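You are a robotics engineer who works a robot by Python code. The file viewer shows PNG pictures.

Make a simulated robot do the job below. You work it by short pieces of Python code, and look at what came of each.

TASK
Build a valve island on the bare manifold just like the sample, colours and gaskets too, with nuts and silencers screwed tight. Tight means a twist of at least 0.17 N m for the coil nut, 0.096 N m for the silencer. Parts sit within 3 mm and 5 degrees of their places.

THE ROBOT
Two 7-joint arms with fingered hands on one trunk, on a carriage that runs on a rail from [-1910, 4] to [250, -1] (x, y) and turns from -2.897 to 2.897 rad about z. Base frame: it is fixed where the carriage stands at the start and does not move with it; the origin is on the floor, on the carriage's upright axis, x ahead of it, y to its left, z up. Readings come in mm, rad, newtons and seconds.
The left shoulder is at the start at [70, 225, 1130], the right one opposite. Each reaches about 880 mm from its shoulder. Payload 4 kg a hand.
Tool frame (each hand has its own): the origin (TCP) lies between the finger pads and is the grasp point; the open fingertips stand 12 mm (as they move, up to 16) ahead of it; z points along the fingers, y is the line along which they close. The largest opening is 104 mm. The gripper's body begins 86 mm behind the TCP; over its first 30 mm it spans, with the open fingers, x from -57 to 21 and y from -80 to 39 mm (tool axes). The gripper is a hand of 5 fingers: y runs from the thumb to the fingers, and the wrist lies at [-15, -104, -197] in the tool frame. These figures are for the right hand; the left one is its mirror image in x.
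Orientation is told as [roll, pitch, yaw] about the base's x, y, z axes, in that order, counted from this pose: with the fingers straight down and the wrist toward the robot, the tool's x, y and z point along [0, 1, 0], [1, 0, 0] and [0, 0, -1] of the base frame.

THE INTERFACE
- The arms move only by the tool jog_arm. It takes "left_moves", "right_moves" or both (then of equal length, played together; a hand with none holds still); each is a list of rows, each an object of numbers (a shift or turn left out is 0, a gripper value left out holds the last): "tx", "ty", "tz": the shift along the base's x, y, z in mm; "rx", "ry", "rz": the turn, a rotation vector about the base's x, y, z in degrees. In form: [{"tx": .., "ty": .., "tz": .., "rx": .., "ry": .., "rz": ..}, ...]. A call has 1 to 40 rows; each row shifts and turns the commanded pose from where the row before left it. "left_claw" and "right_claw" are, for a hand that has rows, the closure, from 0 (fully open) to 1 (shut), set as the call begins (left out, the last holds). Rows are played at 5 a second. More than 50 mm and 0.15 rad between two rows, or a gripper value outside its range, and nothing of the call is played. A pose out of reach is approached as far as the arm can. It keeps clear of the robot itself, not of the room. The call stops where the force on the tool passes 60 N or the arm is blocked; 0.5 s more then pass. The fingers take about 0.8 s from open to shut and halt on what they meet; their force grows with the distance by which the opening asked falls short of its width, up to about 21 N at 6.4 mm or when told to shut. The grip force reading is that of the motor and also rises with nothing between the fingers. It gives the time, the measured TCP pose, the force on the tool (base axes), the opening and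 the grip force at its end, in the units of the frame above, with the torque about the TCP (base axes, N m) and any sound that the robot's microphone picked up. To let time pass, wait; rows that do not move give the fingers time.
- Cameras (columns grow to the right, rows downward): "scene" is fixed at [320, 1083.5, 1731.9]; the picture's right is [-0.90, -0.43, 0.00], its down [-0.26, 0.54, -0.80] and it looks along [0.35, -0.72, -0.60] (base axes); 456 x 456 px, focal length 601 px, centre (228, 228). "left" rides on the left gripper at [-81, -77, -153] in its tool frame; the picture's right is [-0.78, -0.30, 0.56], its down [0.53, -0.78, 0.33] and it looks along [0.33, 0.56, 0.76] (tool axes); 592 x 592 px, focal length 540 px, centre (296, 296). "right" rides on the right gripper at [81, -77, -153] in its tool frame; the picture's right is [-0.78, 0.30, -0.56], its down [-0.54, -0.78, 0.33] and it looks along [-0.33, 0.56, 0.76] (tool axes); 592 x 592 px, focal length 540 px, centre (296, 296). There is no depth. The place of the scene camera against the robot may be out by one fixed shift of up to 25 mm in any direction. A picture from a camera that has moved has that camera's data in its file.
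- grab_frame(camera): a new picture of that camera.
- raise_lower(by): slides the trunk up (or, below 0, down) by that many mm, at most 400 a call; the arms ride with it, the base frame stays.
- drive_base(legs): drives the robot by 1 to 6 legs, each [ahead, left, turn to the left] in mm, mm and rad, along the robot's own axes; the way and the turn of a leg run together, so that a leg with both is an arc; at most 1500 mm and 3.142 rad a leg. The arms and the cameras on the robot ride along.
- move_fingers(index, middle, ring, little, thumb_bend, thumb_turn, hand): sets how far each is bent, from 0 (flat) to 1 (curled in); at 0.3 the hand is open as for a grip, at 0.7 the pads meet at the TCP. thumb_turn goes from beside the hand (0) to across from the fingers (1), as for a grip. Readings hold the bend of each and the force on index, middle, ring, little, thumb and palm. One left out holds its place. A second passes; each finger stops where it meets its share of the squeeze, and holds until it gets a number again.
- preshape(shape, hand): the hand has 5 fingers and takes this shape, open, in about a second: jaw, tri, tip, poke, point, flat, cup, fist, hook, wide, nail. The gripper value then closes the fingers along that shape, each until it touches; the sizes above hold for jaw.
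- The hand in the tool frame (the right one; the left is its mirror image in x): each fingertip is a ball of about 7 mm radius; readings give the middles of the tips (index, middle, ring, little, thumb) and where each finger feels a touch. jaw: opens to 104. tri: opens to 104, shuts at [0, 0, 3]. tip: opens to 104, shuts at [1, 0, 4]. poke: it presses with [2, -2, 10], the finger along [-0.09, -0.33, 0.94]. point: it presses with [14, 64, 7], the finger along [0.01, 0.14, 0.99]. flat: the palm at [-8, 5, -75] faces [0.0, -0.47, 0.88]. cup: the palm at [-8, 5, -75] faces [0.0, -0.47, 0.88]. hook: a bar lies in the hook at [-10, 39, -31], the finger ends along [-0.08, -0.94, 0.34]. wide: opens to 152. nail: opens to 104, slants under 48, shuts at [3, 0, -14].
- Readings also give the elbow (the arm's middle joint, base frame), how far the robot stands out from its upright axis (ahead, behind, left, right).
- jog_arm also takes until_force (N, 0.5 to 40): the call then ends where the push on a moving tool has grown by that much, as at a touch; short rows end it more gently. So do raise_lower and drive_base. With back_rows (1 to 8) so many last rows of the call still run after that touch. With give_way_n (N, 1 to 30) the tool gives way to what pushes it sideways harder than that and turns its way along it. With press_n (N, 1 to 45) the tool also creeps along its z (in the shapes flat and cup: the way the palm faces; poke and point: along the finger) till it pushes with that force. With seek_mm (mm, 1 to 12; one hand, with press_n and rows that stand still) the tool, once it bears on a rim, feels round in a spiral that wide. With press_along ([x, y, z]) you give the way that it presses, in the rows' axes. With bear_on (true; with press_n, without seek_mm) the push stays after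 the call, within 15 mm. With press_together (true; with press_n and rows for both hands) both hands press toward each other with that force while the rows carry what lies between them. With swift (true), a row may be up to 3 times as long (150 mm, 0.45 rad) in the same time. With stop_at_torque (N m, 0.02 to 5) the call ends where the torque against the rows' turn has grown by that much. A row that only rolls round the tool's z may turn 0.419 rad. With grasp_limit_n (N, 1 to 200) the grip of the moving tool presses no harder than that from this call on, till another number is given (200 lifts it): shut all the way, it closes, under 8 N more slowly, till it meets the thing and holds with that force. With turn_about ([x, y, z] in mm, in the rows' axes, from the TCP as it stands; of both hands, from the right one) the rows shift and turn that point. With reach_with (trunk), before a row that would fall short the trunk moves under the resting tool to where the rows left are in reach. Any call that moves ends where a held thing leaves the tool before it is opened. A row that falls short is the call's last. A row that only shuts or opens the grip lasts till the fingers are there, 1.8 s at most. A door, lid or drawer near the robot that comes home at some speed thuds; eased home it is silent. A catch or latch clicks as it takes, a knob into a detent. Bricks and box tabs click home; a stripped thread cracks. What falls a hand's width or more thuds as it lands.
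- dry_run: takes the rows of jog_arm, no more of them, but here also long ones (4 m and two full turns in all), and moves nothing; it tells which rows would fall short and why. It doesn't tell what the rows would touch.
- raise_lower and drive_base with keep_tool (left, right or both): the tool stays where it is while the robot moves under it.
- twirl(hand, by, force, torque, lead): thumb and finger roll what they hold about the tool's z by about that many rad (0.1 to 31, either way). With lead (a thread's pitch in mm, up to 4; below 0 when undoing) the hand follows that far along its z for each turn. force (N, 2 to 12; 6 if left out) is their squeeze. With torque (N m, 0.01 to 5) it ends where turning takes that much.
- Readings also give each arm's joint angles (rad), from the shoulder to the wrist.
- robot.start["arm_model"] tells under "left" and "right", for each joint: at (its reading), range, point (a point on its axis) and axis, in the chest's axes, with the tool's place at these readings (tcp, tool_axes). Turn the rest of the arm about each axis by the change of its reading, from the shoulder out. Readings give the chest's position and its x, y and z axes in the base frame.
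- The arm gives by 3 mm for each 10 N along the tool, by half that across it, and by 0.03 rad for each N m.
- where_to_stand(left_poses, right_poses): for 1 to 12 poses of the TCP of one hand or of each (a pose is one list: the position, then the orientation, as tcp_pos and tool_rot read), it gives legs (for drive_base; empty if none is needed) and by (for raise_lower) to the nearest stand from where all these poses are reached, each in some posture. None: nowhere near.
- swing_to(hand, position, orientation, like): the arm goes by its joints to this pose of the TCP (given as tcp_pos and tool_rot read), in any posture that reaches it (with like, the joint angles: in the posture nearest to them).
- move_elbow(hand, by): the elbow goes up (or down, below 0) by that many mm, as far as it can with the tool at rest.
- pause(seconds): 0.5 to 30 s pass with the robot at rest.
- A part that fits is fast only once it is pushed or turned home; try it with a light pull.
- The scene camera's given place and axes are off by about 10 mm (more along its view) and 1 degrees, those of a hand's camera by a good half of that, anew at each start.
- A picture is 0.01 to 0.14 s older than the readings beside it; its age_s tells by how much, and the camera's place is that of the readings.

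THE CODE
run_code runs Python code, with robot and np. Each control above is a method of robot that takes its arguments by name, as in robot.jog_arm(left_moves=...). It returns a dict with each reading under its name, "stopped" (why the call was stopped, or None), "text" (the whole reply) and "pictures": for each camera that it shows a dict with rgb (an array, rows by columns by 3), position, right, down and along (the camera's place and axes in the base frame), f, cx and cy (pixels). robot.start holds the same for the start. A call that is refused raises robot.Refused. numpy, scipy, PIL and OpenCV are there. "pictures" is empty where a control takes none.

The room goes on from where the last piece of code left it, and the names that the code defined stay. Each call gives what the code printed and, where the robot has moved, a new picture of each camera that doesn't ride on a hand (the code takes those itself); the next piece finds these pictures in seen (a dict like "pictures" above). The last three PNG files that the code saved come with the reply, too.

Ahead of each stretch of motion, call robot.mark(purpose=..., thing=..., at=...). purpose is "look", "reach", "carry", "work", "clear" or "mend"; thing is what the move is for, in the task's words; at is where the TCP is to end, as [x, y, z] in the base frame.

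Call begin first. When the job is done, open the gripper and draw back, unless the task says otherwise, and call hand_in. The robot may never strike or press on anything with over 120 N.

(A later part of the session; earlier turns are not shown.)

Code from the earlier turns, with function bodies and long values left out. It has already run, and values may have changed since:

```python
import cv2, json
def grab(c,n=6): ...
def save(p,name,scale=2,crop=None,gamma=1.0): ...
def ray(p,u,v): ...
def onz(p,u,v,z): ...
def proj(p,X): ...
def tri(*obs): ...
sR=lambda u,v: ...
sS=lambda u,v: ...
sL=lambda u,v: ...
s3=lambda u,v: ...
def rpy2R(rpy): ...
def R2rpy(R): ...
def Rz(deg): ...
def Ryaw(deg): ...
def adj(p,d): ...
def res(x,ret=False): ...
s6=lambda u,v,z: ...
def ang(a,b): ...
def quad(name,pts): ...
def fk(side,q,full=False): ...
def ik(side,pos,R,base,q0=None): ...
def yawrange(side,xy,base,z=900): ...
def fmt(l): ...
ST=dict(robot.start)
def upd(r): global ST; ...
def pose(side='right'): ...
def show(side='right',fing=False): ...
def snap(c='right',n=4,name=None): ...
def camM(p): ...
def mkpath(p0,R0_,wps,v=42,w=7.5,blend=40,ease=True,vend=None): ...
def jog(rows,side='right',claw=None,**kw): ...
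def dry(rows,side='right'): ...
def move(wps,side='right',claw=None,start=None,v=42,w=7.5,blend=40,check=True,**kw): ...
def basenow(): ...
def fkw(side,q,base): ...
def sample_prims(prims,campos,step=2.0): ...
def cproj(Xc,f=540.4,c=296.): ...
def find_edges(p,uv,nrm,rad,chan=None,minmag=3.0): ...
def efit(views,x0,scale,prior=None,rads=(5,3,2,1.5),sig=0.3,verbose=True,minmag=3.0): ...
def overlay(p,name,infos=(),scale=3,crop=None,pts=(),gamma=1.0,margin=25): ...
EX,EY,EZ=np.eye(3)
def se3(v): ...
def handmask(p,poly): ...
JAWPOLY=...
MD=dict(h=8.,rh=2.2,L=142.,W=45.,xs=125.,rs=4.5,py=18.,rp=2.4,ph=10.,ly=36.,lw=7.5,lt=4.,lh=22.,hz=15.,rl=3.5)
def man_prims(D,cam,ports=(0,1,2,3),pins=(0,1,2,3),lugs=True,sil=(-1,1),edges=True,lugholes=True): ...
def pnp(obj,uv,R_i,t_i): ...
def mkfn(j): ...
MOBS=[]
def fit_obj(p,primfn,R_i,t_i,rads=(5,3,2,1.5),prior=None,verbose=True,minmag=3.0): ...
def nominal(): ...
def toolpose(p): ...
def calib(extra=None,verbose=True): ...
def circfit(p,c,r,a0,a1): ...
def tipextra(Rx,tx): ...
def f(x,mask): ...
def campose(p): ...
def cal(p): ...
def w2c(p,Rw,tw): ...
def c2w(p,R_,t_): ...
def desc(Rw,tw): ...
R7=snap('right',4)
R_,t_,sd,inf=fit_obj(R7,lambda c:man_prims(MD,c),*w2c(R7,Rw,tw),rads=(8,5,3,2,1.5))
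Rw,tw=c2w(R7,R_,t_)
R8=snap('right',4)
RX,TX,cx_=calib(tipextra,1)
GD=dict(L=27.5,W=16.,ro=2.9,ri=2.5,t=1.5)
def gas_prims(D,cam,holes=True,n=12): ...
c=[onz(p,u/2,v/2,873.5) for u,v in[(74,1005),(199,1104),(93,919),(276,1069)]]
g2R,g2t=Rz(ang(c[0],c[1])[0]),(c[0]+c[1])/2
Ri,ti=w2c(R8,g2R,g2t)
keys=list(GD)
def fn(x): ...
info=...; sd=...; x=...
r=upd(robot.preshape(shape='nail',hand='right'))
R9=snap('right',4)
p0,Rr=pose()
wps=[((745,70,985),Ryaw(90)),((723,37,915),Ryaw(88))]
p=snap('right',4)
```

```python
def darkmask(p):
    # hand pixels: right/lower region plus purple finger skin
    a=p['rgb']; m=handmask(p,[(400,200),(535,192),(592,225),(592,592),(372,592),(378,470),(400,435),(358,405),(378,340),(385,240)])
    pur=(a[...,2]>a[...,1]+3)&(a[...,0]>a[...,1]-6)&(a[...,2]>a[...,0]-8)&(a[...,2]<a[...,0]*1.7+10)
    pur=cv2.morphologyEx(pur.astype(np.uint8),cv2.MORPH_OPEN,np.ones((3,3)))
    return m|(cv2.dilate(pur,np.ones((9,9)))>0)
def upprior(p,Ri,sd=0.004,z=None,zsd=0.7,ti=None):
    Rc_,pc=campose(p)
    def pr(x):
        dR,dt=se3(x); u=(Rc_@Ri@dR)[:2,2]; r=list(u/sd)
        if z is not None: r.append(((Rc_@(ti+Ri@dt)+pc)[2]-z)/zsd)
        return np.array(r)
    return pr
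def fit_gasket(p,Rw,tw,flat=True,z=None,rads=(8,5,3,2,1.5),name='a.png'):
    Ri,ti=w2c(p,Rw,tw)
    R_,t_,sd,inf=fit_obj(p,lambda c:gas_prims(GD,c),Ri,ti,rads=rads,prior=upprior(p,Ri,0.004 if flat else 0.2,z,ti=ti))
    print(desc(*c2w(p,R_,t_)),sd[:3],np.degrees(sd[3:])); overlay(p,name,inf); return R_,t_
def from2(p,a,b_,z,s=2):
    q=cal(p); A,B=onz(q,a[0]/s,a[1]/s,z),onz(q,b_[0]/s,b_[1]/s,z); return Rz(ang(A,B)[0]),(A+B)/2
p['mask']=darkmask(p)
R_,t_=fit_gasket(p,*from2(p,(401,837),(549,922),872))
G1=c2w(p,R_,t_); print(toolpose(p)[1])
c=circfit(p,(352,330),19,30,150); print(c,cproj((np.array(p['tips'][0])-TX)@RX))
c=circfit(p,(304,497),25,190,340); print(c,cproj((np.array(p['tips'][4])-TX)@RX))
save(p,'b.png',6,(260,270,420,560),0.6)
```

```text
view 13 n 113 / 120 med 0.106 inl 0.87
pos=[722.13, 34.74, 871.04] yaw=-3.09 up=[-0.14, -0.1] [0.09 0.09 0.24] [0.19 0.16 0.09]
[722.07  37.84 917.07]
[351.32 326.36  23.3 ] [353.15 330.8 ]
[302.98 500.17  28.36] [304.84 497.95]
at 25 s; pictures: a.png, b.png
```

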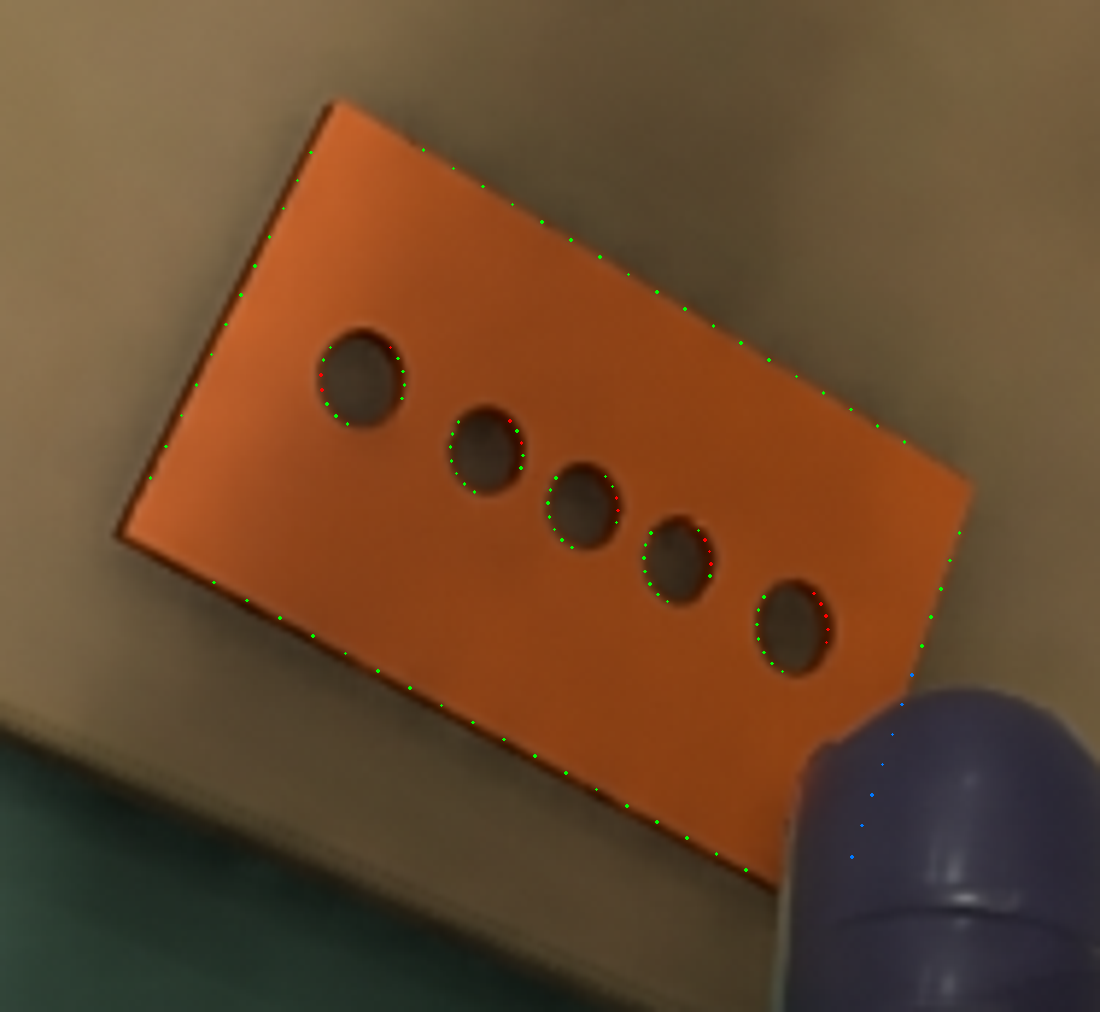

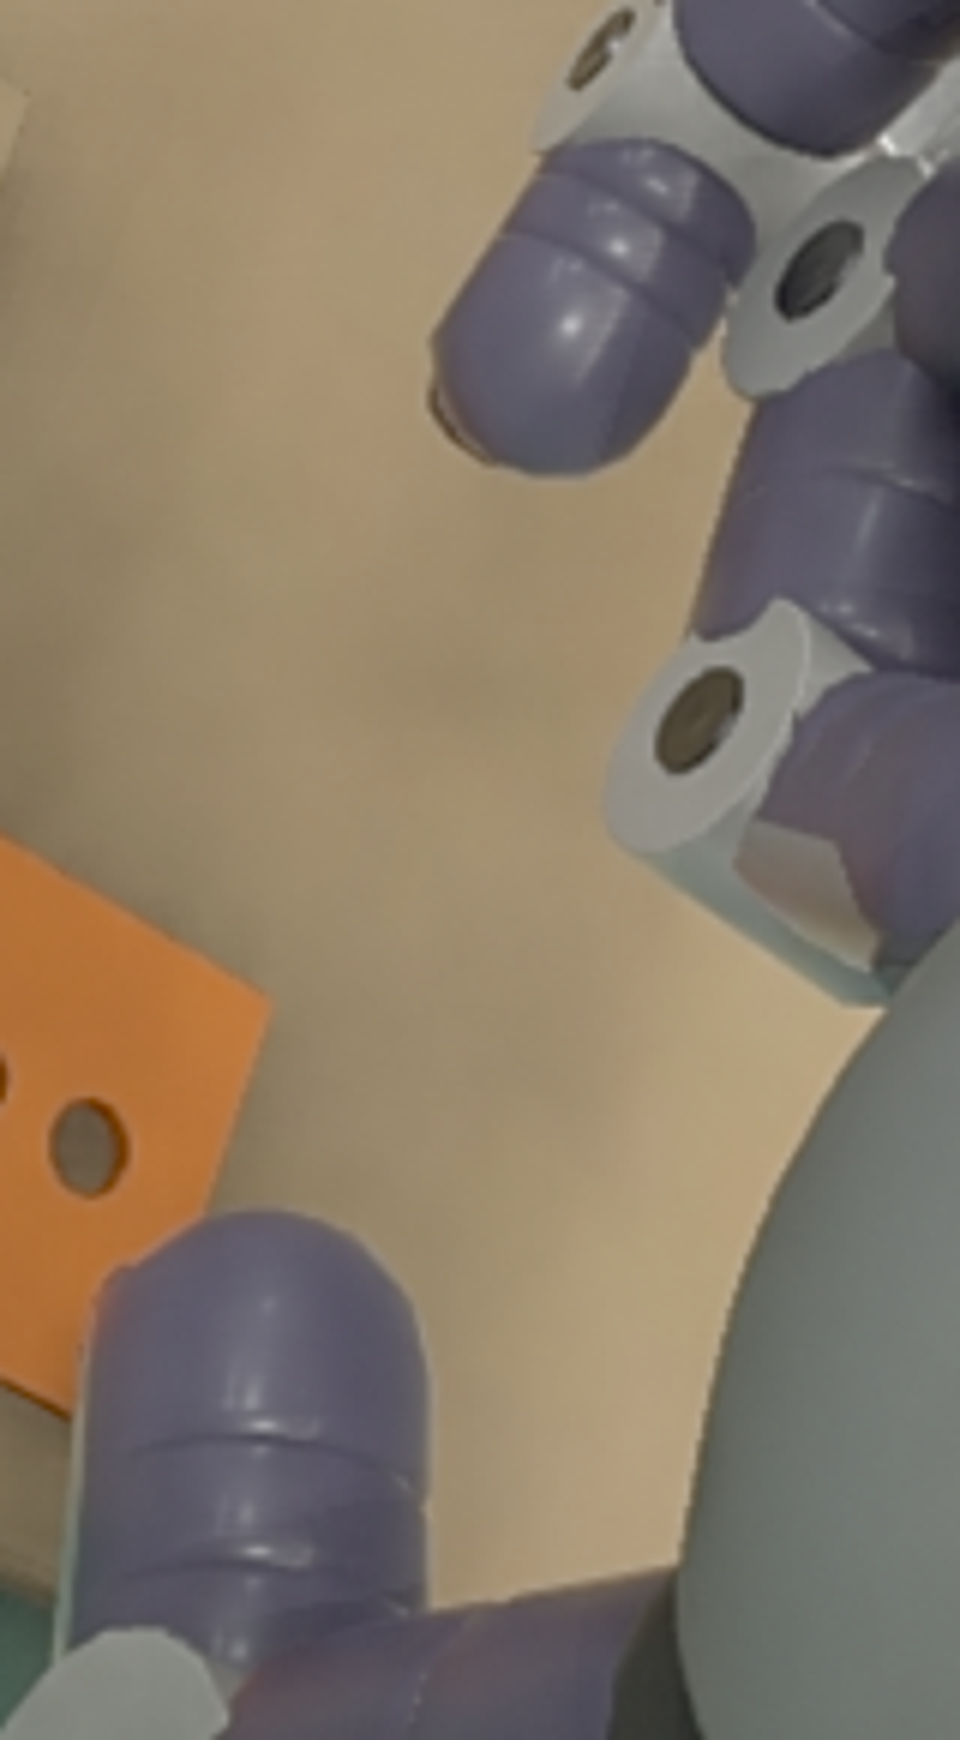

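```python
def gas_prims(D,cam,holes=True,n=12):
    L,W=D['L'],D['W']; pr=[]
    for s in(-1,1):
        pr.append(('L',(s*L,-W,0),(s*L,W,0),n)); pr.append(('L',(-L,s*W,0),(L,s*W,0),n+6))
    for x,r in[(-18,D['ro']),(-8,D['ri']),(0,D['ri']),(8,D['ri']),(18,D['ro'])]: pr.append(('C',(x,0,0),EX,EY,r,14))
    return pr
def orange(p):
    q=dict(p); a=p['rgb']; q['chan']=(a[...,0]-a[...,1]).astype(np.float32); return q
keys=['L','W','ro','ri']; Ri,ti=R_,t_
def fn(x):
    D=dict(zip(keys,x[6:])); dR,dt=se3(x); return gas_prims(D,None),Ri@dR,ti+Ri@dt
x,sd,info=efit([(orange(p),fn)],np.r_[np.zeros(6),[GD[k] for k in keys]],[1,1,1,.005,.005,.005]+[1]*4,prior=upprior(p,Ri,0.003),rads=(3,2,1.5))
print(dict(zip(keys,np.round(x[6:],2))),sd,desc(*c2w(p,*fn(x)[1:])))
GD.update(dict(zip(keys,x[6:]))); G1=c2w(p,*fn(x)[1:])
def fit_gasket(p,Rw,tw,flat=True,z=None,rads=(8,5,3,2,1.5),name='a.png'):
    Ri,ti=w2c(p,Rw,tw)
    R_,t_,sd,inf=fit_obj(orange(p),lambda c:gas_prims(GD,c),Ri,ti,rads=rads,prior=upprior(p,Ri,0.004 if flat else 0.2,z,ti=ti),minmag=5)
    print(desc(*c2w(p,R_,t_)),sd[:3],np.degrees(sd[3:])); overlay(p,name,inf); return R_,t_
def yawof(R): return float(np.degrees(np.arctan2(R[1,0],R[0,0])))
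def tp(p): Rt,tt=toolpose(p); return tt,Rt
Rg=Ryaw(yawof(G1[0])+90); tg=G1[1]-Rg@[1.5,-0.6,0]; tg[2]=868.5
robot.mark(purpose='reach',thing='gasket',at=[float(v) for v in tg])
move([(tg+[0,0,20],Rg),(tg,None)],start=tp(p),v=25,blend=15)
r=jog([{}]*3,press_n=3); show(fing=True); print(r['text'][-500:])
p=snap('right',4); save(p,'r.png',2)
```

```text
view 13 n 123 / 130 med 0.059 inl 0.99
{'L': np.float64(27.97), 'W': np.float64(16.01), 'ro': np.float64(2.97), 'ri': np.float64(2.65)} [0.18 0.16 0.45 0.   0.   0.   0.06 0.05 0.03 0.02] pos=[721.39, 34.2, 872.08] yaw=-3.09 up=[-0.03, -0.03]
t=26.6 stop=None pos=[722.6, 34.8, 866.1] rpy=[-0.29, -0.11, 87.09] F=[-0.1, -0.6, 0.6] T=[0.0, -0.01, -0.03] w=44.5 gf=0.0
  >> ["right joints allow a turn about the tool's z of: [0.0, 0.0]"]
t=27.5 stop=None pos=[723.8, 34.8, 862.8] rpy=[-0.29, -0.06, 87.2] F=[-0.5, -0.5, -0.6] T=[0.01, -0.01, 0.02] w=44.5 gf=0.0
  tips=[[0.7, 28.6, -14.0], [-9.9, -4.7, -46.7], [-24.5, -7.4, -55.2], [-37.1, -8.3, -62.4], [0.9, -29.9, -14.8]] ff=[0.0, 0.0, 0.1, 0.0, 0.0, 0.0] bend=[0.62, 0.93, 0.95, 0.96, 0.4, 1.0] q=[0.281, 1.529, -0.923, 2.183, 1.14, -0.438, -0.023] elbow=[695.5, -350.0, 1215.5]
[-9.9, -4.7, -46.7], [-24.5, -7.4, -55.2], [-37.1, -8.3, -62.4], [0.9, -29.9, -14.8]]
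right_joint angles: [0.281, 1.529, -0.923, 2.183, 1.14, -0.438, -0.023]
right_elbow: [695.5, -350.0, 1215.5]
right joints allow a turn about the tool's z of: [0.0, 0.0]
trunk travel left (down, up): [-738.0, 202.0]
robot x, y, heading: [247.4, -0.9, 0.761]
stands out: [532.0, 1805.0, 1729.0, 632.0]
chest position: [242.0, -0.6, 1242.8]
chest axes: [[0.7252, 0.6886, 0.0], [-0.6886, 0.7252, 0.0], [0.0, 0.0, 1.0]]
at 28 s; pictures: scene, r.png
```

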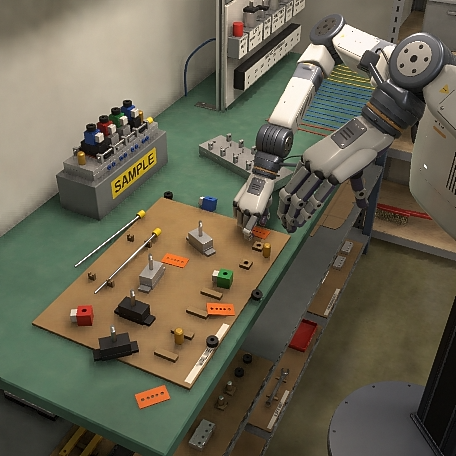

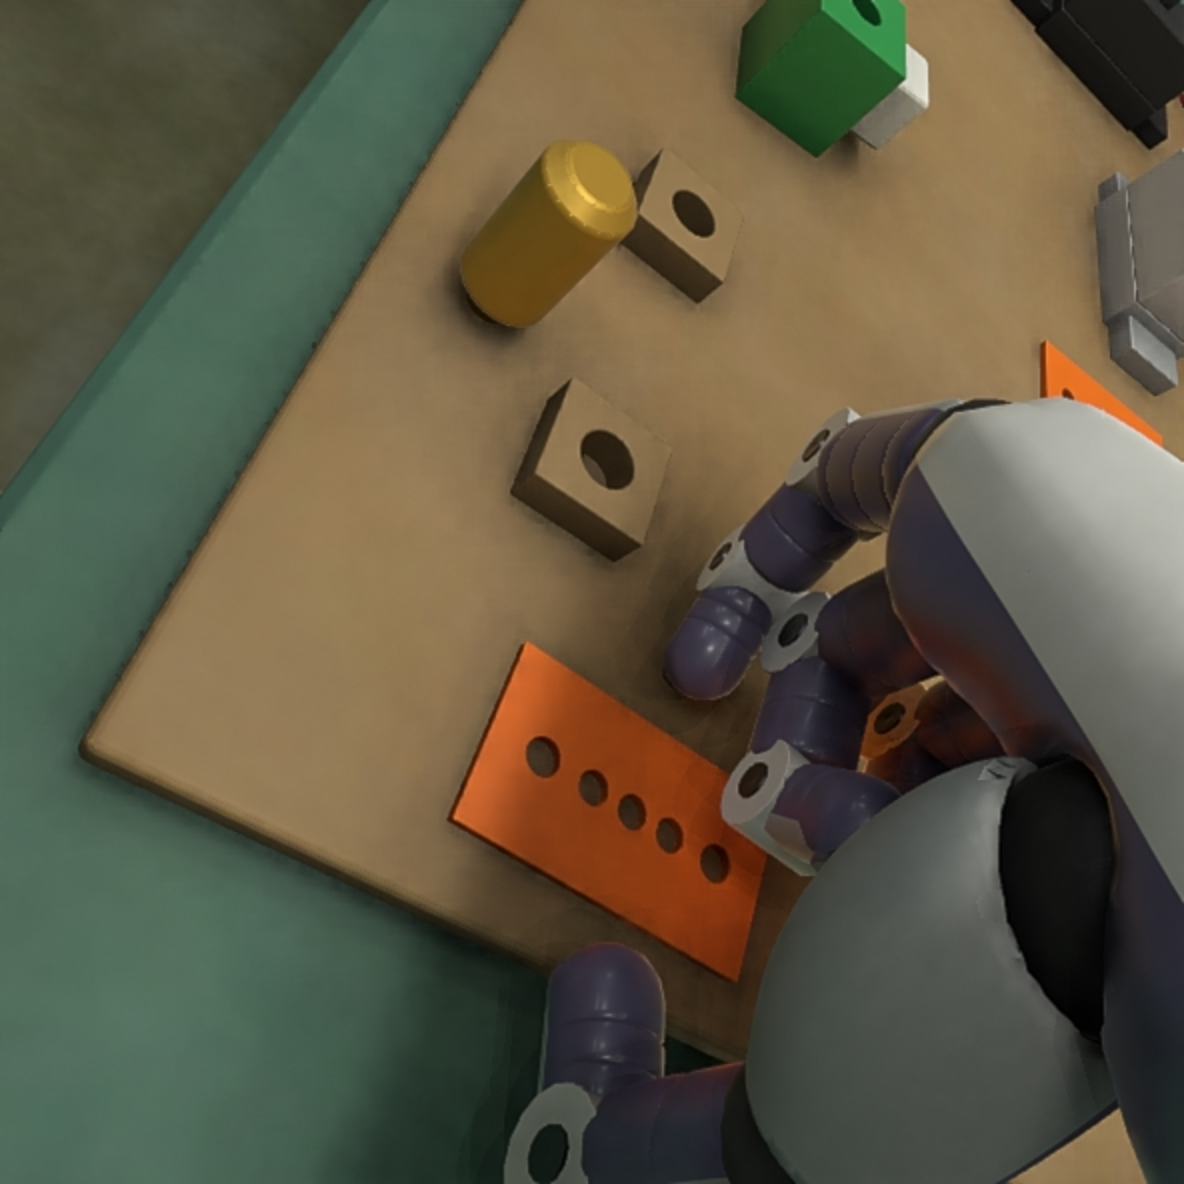

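```python
def c2t(R_,t_): return RX@R_,RX@t_+TX
def tdesc(R_,t_):
    a,b_=c2t(R_,t_); return f"tool pos={np.round(b_,2).tolist()} xaxis={np.round(a[:,0],3).tolist()} zaxis={np.round(a[:,2],3).tolist()}"
p['mask']=darkmask(p)
R_,t_=fit_gasket(p,*G1); print(tdesc(R_,t_))
q=cal(p); Rt,tt=toolpose(p); zb=c2w(p,R_,t_)[1][2]-1.5
for uv in[(88,745),(300,850),(540,968),(735,1056)]: 
    X=onz(q,uv[0]/2,uv[1]/2,zb); print(X,Rt.T@(X-tt))
save(p,'b.png',6,(220,290,400,560),0.6)
```

```text
view 14 n 125 / 130 med 0.16 inl 0.92
pos=[720.93, 35.13, 872.1] yaw=-2.98 up=[-0.11, 0.07] [0.1  0.09 0.18] [0.15 0.14 0.09]
tool pos=[2.72, -0.47, -8.6] xaxis=[-1.0, -0.003, 0.002] zaxis=[-0.002, 0.002, -1.0]
[644.58   8.56 870.6 ] [ 77.68 -30.76  -7.46]
[674.07   7.94 870.6 ] [ 48.18 -29.93  -7.33]
[713.52   7.23 870.6 ] [  8.75 -28.71  -7.16]
[751.43   7.64 870.6 ] [-29.09 -26.44  -6.99]
at 28 s; pictures: a.png, b.png
```

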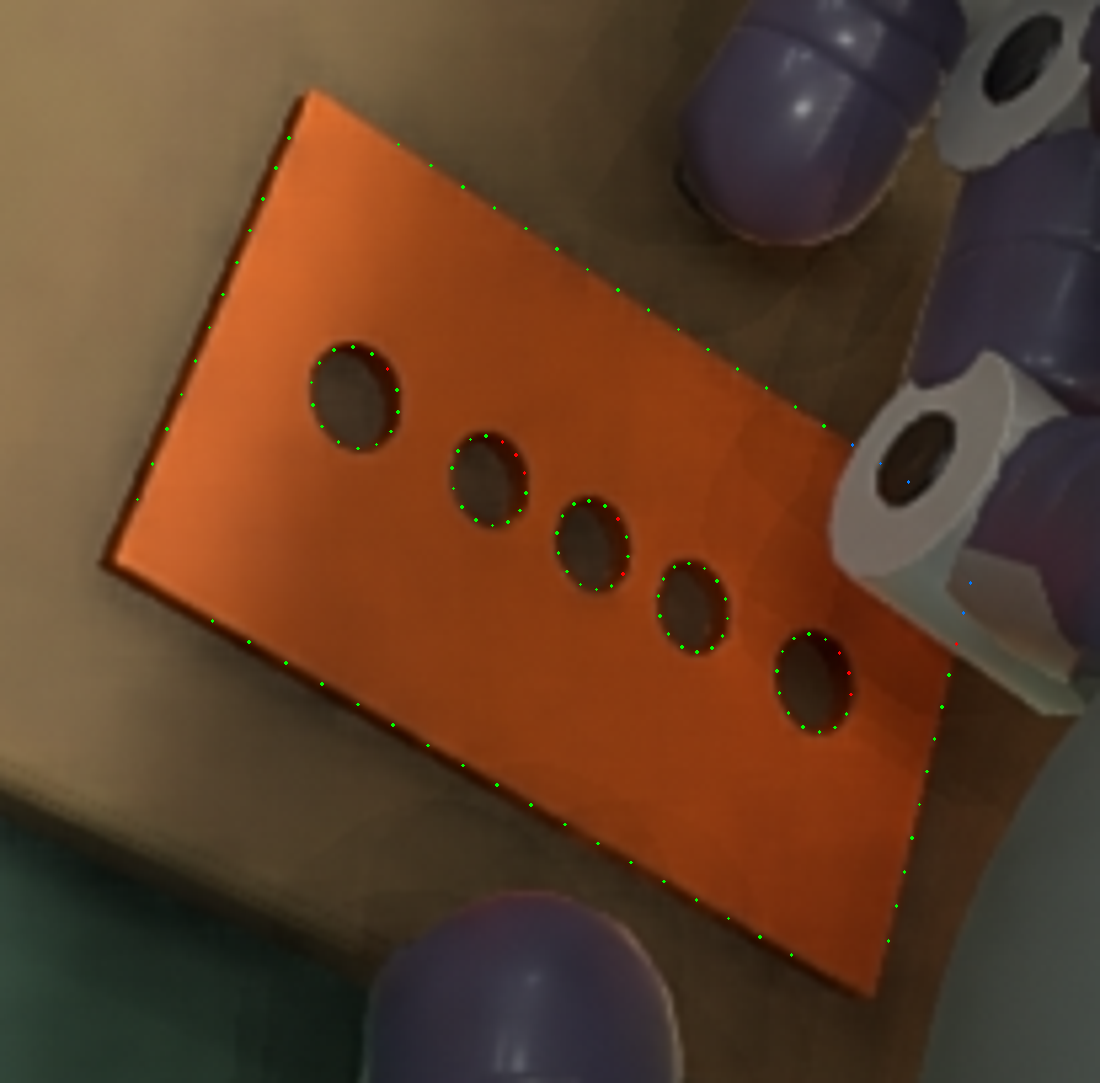

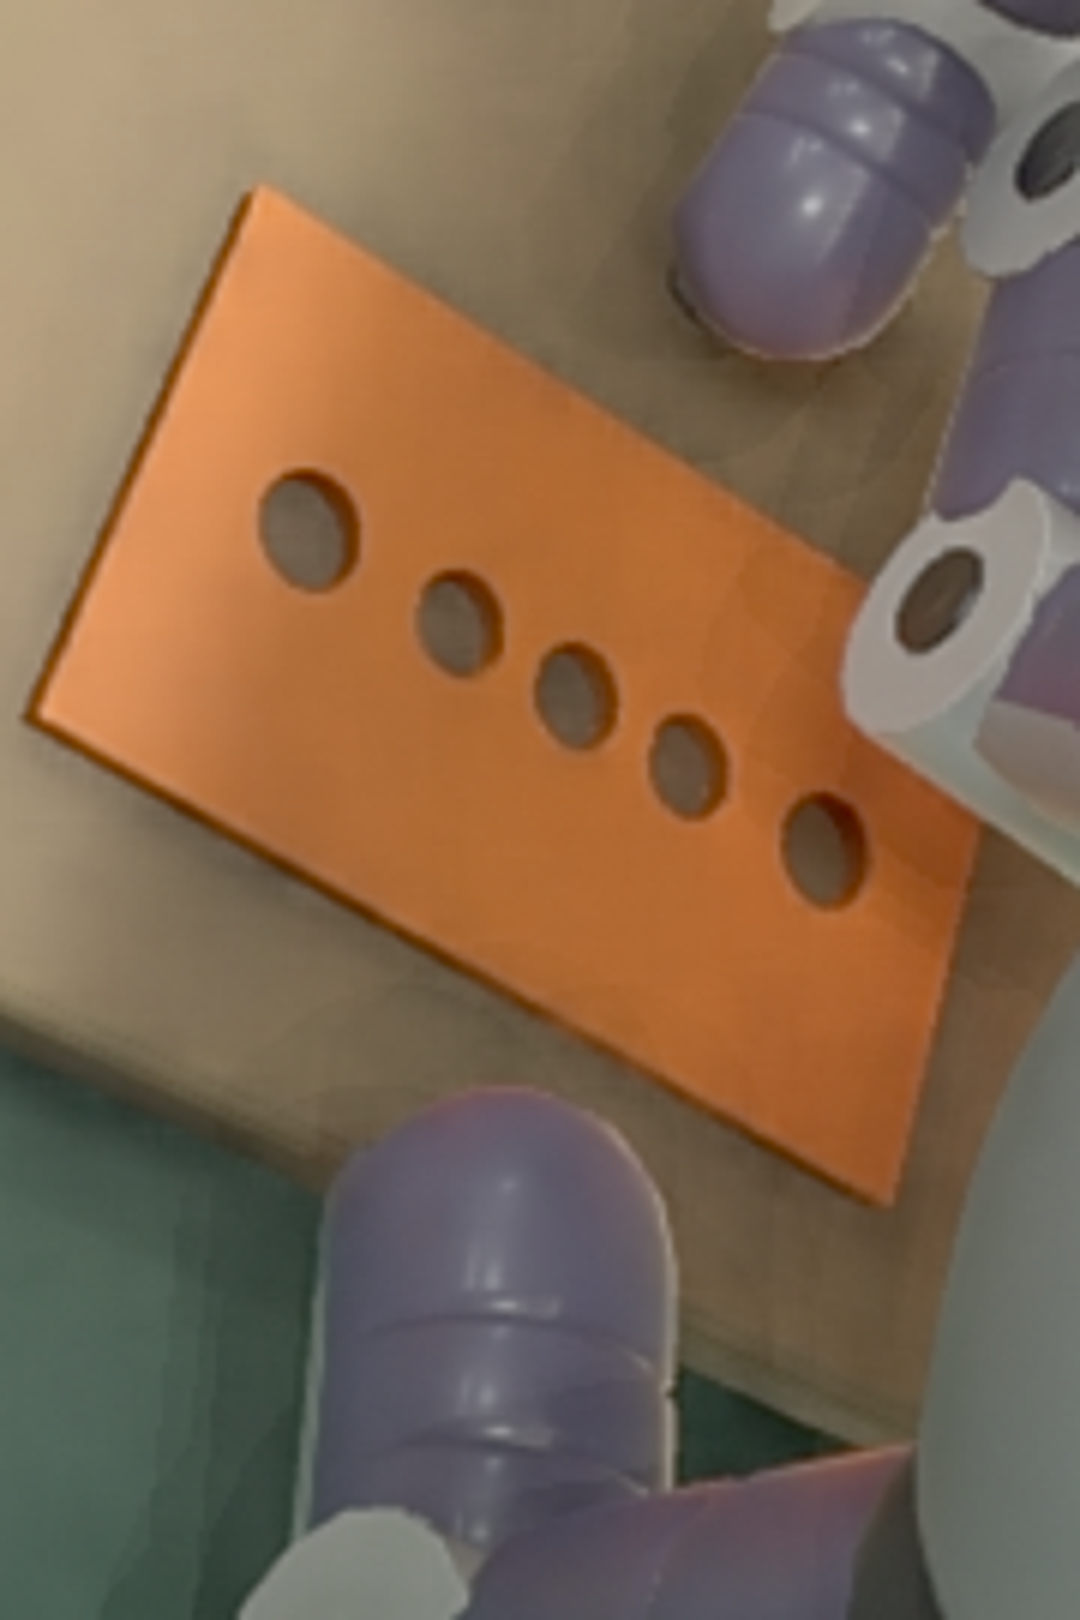

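```python
r=jog([{}]*4,press_n=3); show(fing=True); print([l for l in r['text'].split('\n') if 'touch' in l or 'press' in l])
r=jog([{}]*3,claw=1.0,press_n=3,grasp_limit_n=5); show(fing=True); print([l for l in r['text'].split('\n') if 'touch' in l or 'press' in l])
p=snap('right',4); save(p,'b.png',6,(220,290,400,560),0.6)
```

```text
t=28.7 stop=None pos=[724.9, 35.2, 860.9] rpy=[-0.52, -0.34, 87.2] F=[0.3, 0.1, 4.1] T=[0.02, 0.02, -0.01] w=43.9 gf=0.3
  tips=[[0.7, 28.6, -14.0], [-9.9, -4.7, -46.7], [-24.5, -7.4, -55.2], [-37.1, -8.3, -62.4], [0.9, -29.9, -14.8]] ff=[2.8, 0.0, 0.1, 0.0, 1.9, 0.1] bend=[0.63, 0.93, 0.95, 0.96, 0.4, 1.0] q=[0.279, 1.524, -0.925, 2.178, 1.134, -0.433, -0.023] elbow=[698.1, -349.2, 1216.2]
['right_touch: [[4.8, 25.1, -7.1], -, -, -, [-1.9, -23.9, -6.9]]']
t=29.9 stop=None pos=[723.9, 34.4, 859.2] rpy=[-0.29, -0.11, 87.15] F=[-0.3, 0.3, 2.1] T=[0.02, 0.0, -0.01] w=29.5 gf=4.9
  tips=[[3.8, 15.4, -14.4], [-9.9, -4.7, -46.7], [-24.5, -7.4, -55.2], [-37.1, -8.3, -62.4], [1.3, -28.6, -14.8]] ff=[1.5, 0.0, 0.1, 0.0, 0.4, 0.0] bend=[0.73, 0.93, 0.95, 0.96, 0.43, 1.0] q=[0.278, 1.525, -0.925, 2.18, 1.133, -0.436, -0.021] elbow=[696.6, -349.3, 1219.6]
['right_touch: [[5.4, 13.5, -7.3], -, -, -, [-3.5, -21.6, -6.3]]']
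at 30 s; pictures: scene, b.png
```

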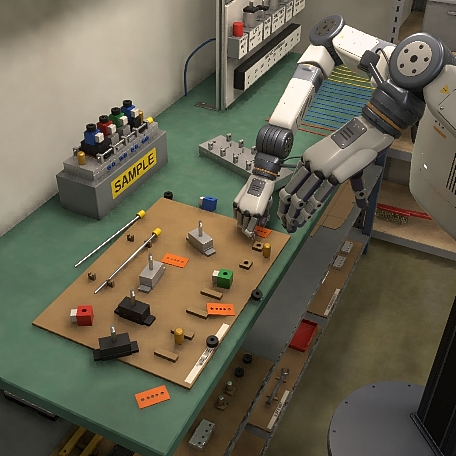

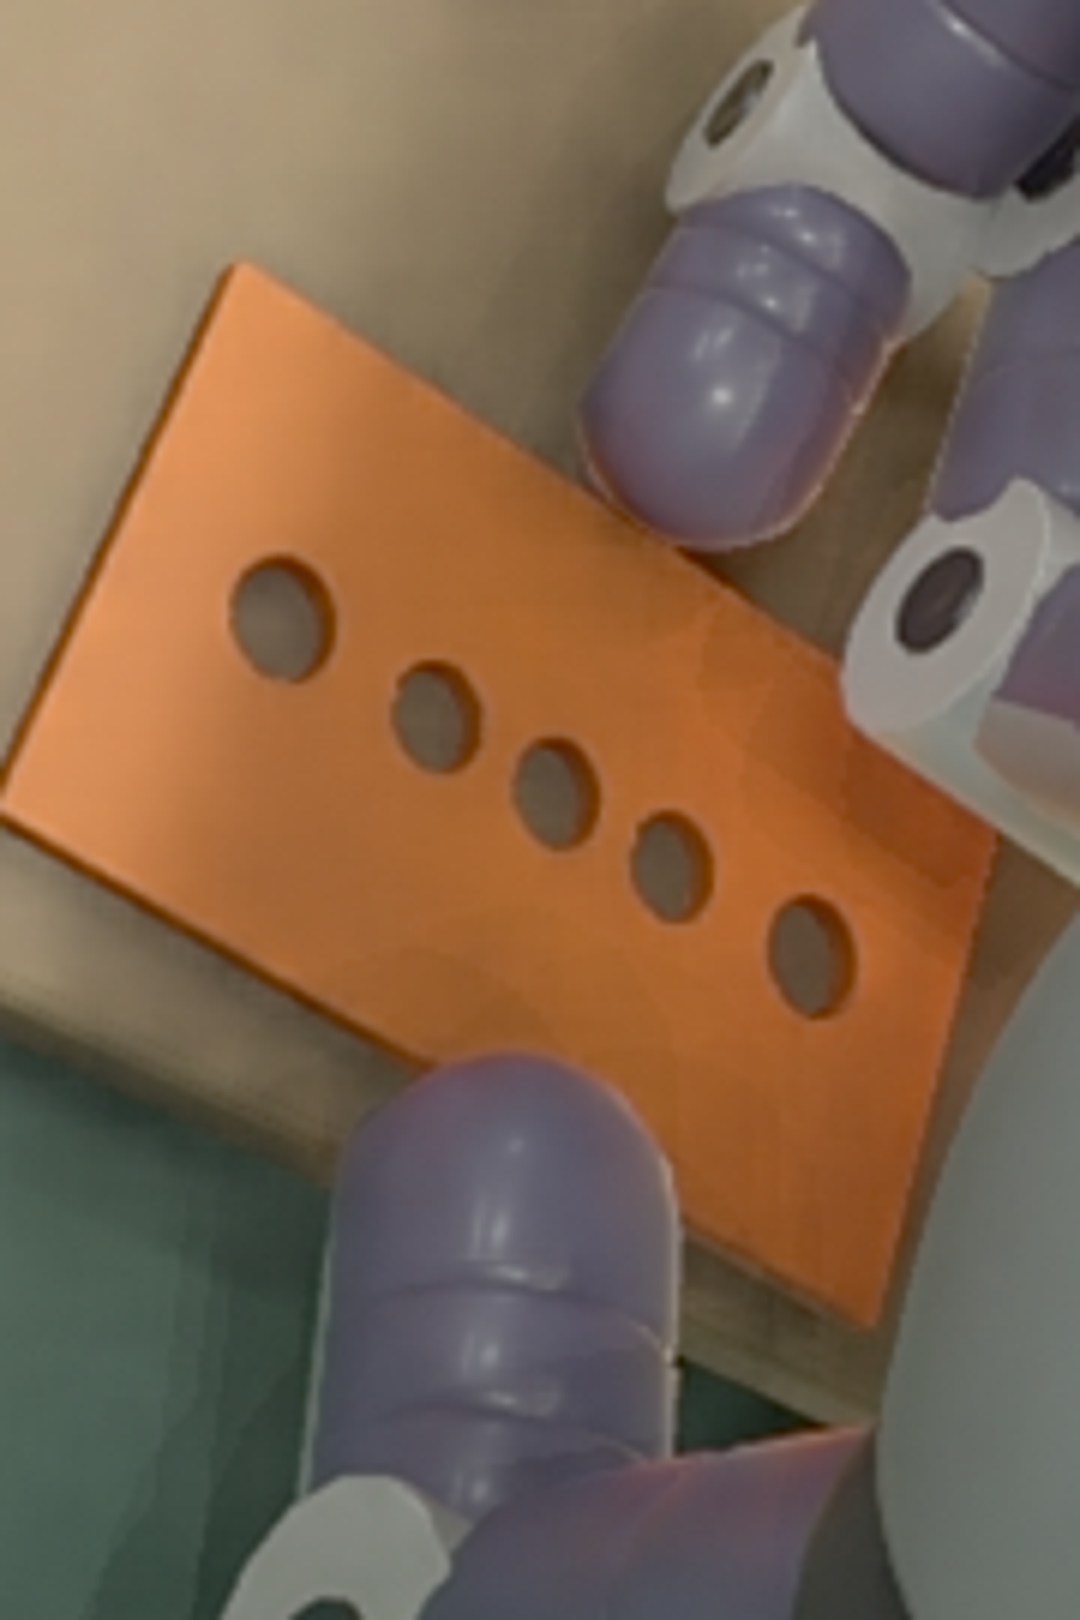

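```python
def touch(): print('  touch',ST.get('right_touch'))
robot.mark(purpose='carry',thing='gasket',at=[724,34,900])
r=jog([{}]*3); show(fing=True); touch()
p=snap('right',4); p['mask']=darkmask(p)
R_,t_=fit_gasket(p,G1[0],G1[1]+[0,-5,0],flat=False); print(tdesc(R_,t_))
```

```text
t=31.0 stop=None pos=[723.2, 33.0, 862.1] rpy=[-0.34, 0.0, 87.09] F=[-0.1, -0.7, 2.9] T=[-0.05, 0.03, 0.02] w=26.5 gf=5.8
  tips=[[2.0, 18.0, -14.0], [-8.8, -3.2, -56.8], [-25.1, -6.8, -62.7], [-36.1, -6.8, -67.6], [2.5, -23.9, -13.6]] ff=[6.1, 0.0, 0.0, 0.0, 7.0, 0.0] bend=[0.72, 1.0, 1.0, 1.0, 0.5, 1.0] q=[0.279, 1.527, -0.925, 2.182, 1.134, -0.436, -0.021] elbow=[696.6, -349.3, 1219.6]
  touch [[1.0, 12.8, -8.1], None, None, None, [-1.2, -19.4, -7.1]]
  view 16 n 118 / 130 med 0.171 inl 0.93
pos=[719.56, 29.99, 872.25] yaw=-6.75 up=[-0.26, -0.04] [0.13 0.12 0.24] [0.2  0.19 0.1 ]
tool pos=[3.49, -3.99, -9.98] xaxis=[-0.998, -0.068, 0.001] zaxis=[-0.001, 0.0, -1.0]
at 31 s; pictures: scene, a.png
```

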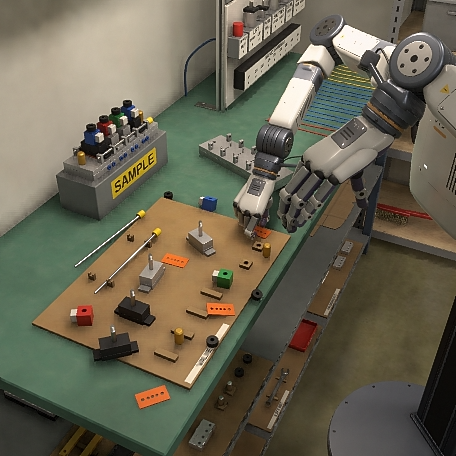

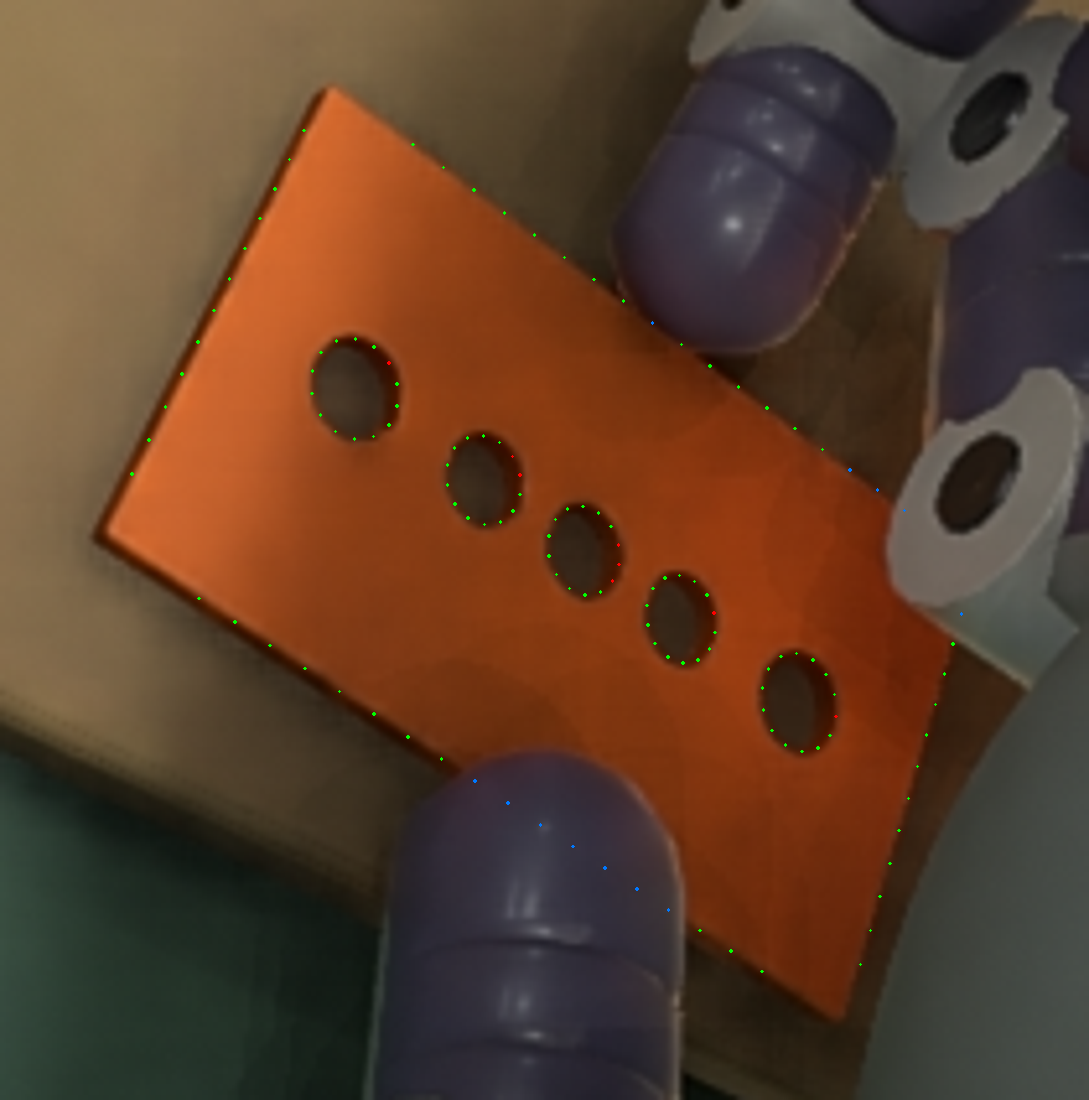

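```python
def t2c(Rt_,tt_): return RX.T@Rt_,RX.T@(np.array(tt_)-TX)
def fit_gasket_c(p,Ri,ti,rads=(8,5,3,2,1.5),name='a.png'):
    R_,t_,sd,inf=fit_obj(orange(p),lambda c:gas_prims(GD,c),Ri,ti,rads=rads,minmag=5)
    print(desc(*c2w(p,R_,t_)),sd[:3],np.degrees(sd[3:])); print(tdesc(R_,t_)); overlay(p,name,inf); return R_,t_
r=jog([{'tz':4},{'tz':8},{'tz':8},{'tz':12},{'tz':12}]); show(fing=True); touch()
p=snap('right',4); p['mask']=darkmask(p)
Rg_,tg_=fit_gasket_c(p,R_,t_); save(p,'r.png',2)
```

```text
t=32.4 stop=None pos=[722.7, 34.4, 904.8] rpy=[-0.4, 0.0, 87.2] F=[-0.6, 0.0, -0.5] T=[0.02, 0.02, 0.02] w=26.0 gf=4.5
  tips=[[2.1, 17.6, -12.7], [-9.7, -2.0, -57.4], [-25.9, -5.0, -64.3], [-37.2, -5.8, -69.2], [1.0, -23.7, -15.2]] ff=[6.0, 0.0, 0.1, 0.1, 6.1, 0.0] bend=[0.72, 0.99, 1.0, 1.0, 0.5, 1.0] q=[0.321, 1.618, -0.876, 2.258, 1.253, -0.473, -0.042] elbow=[693.5, -353.3, 1246.8]
  touch [[-0.3, 13.6, -8.0], None, None, None, [-3.4, -18.9, -6.8]]
  view 17 n 105 / 130 med 0.255 inl 0.79
pos=[719.21, 30.12, 915.35] yaw=-4.82 up=[-2.2, 1.78] [0.16 0.17 0.32] [0.29 0.32 0.17]
tool pos=[3.68, -4.49, -10.43] xaxis=[-0.999, -0.035, -0.034] zaxis=[0.033, 0.03, -0.999]
at 32 s; pictures: scene, a.png, r.png
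```

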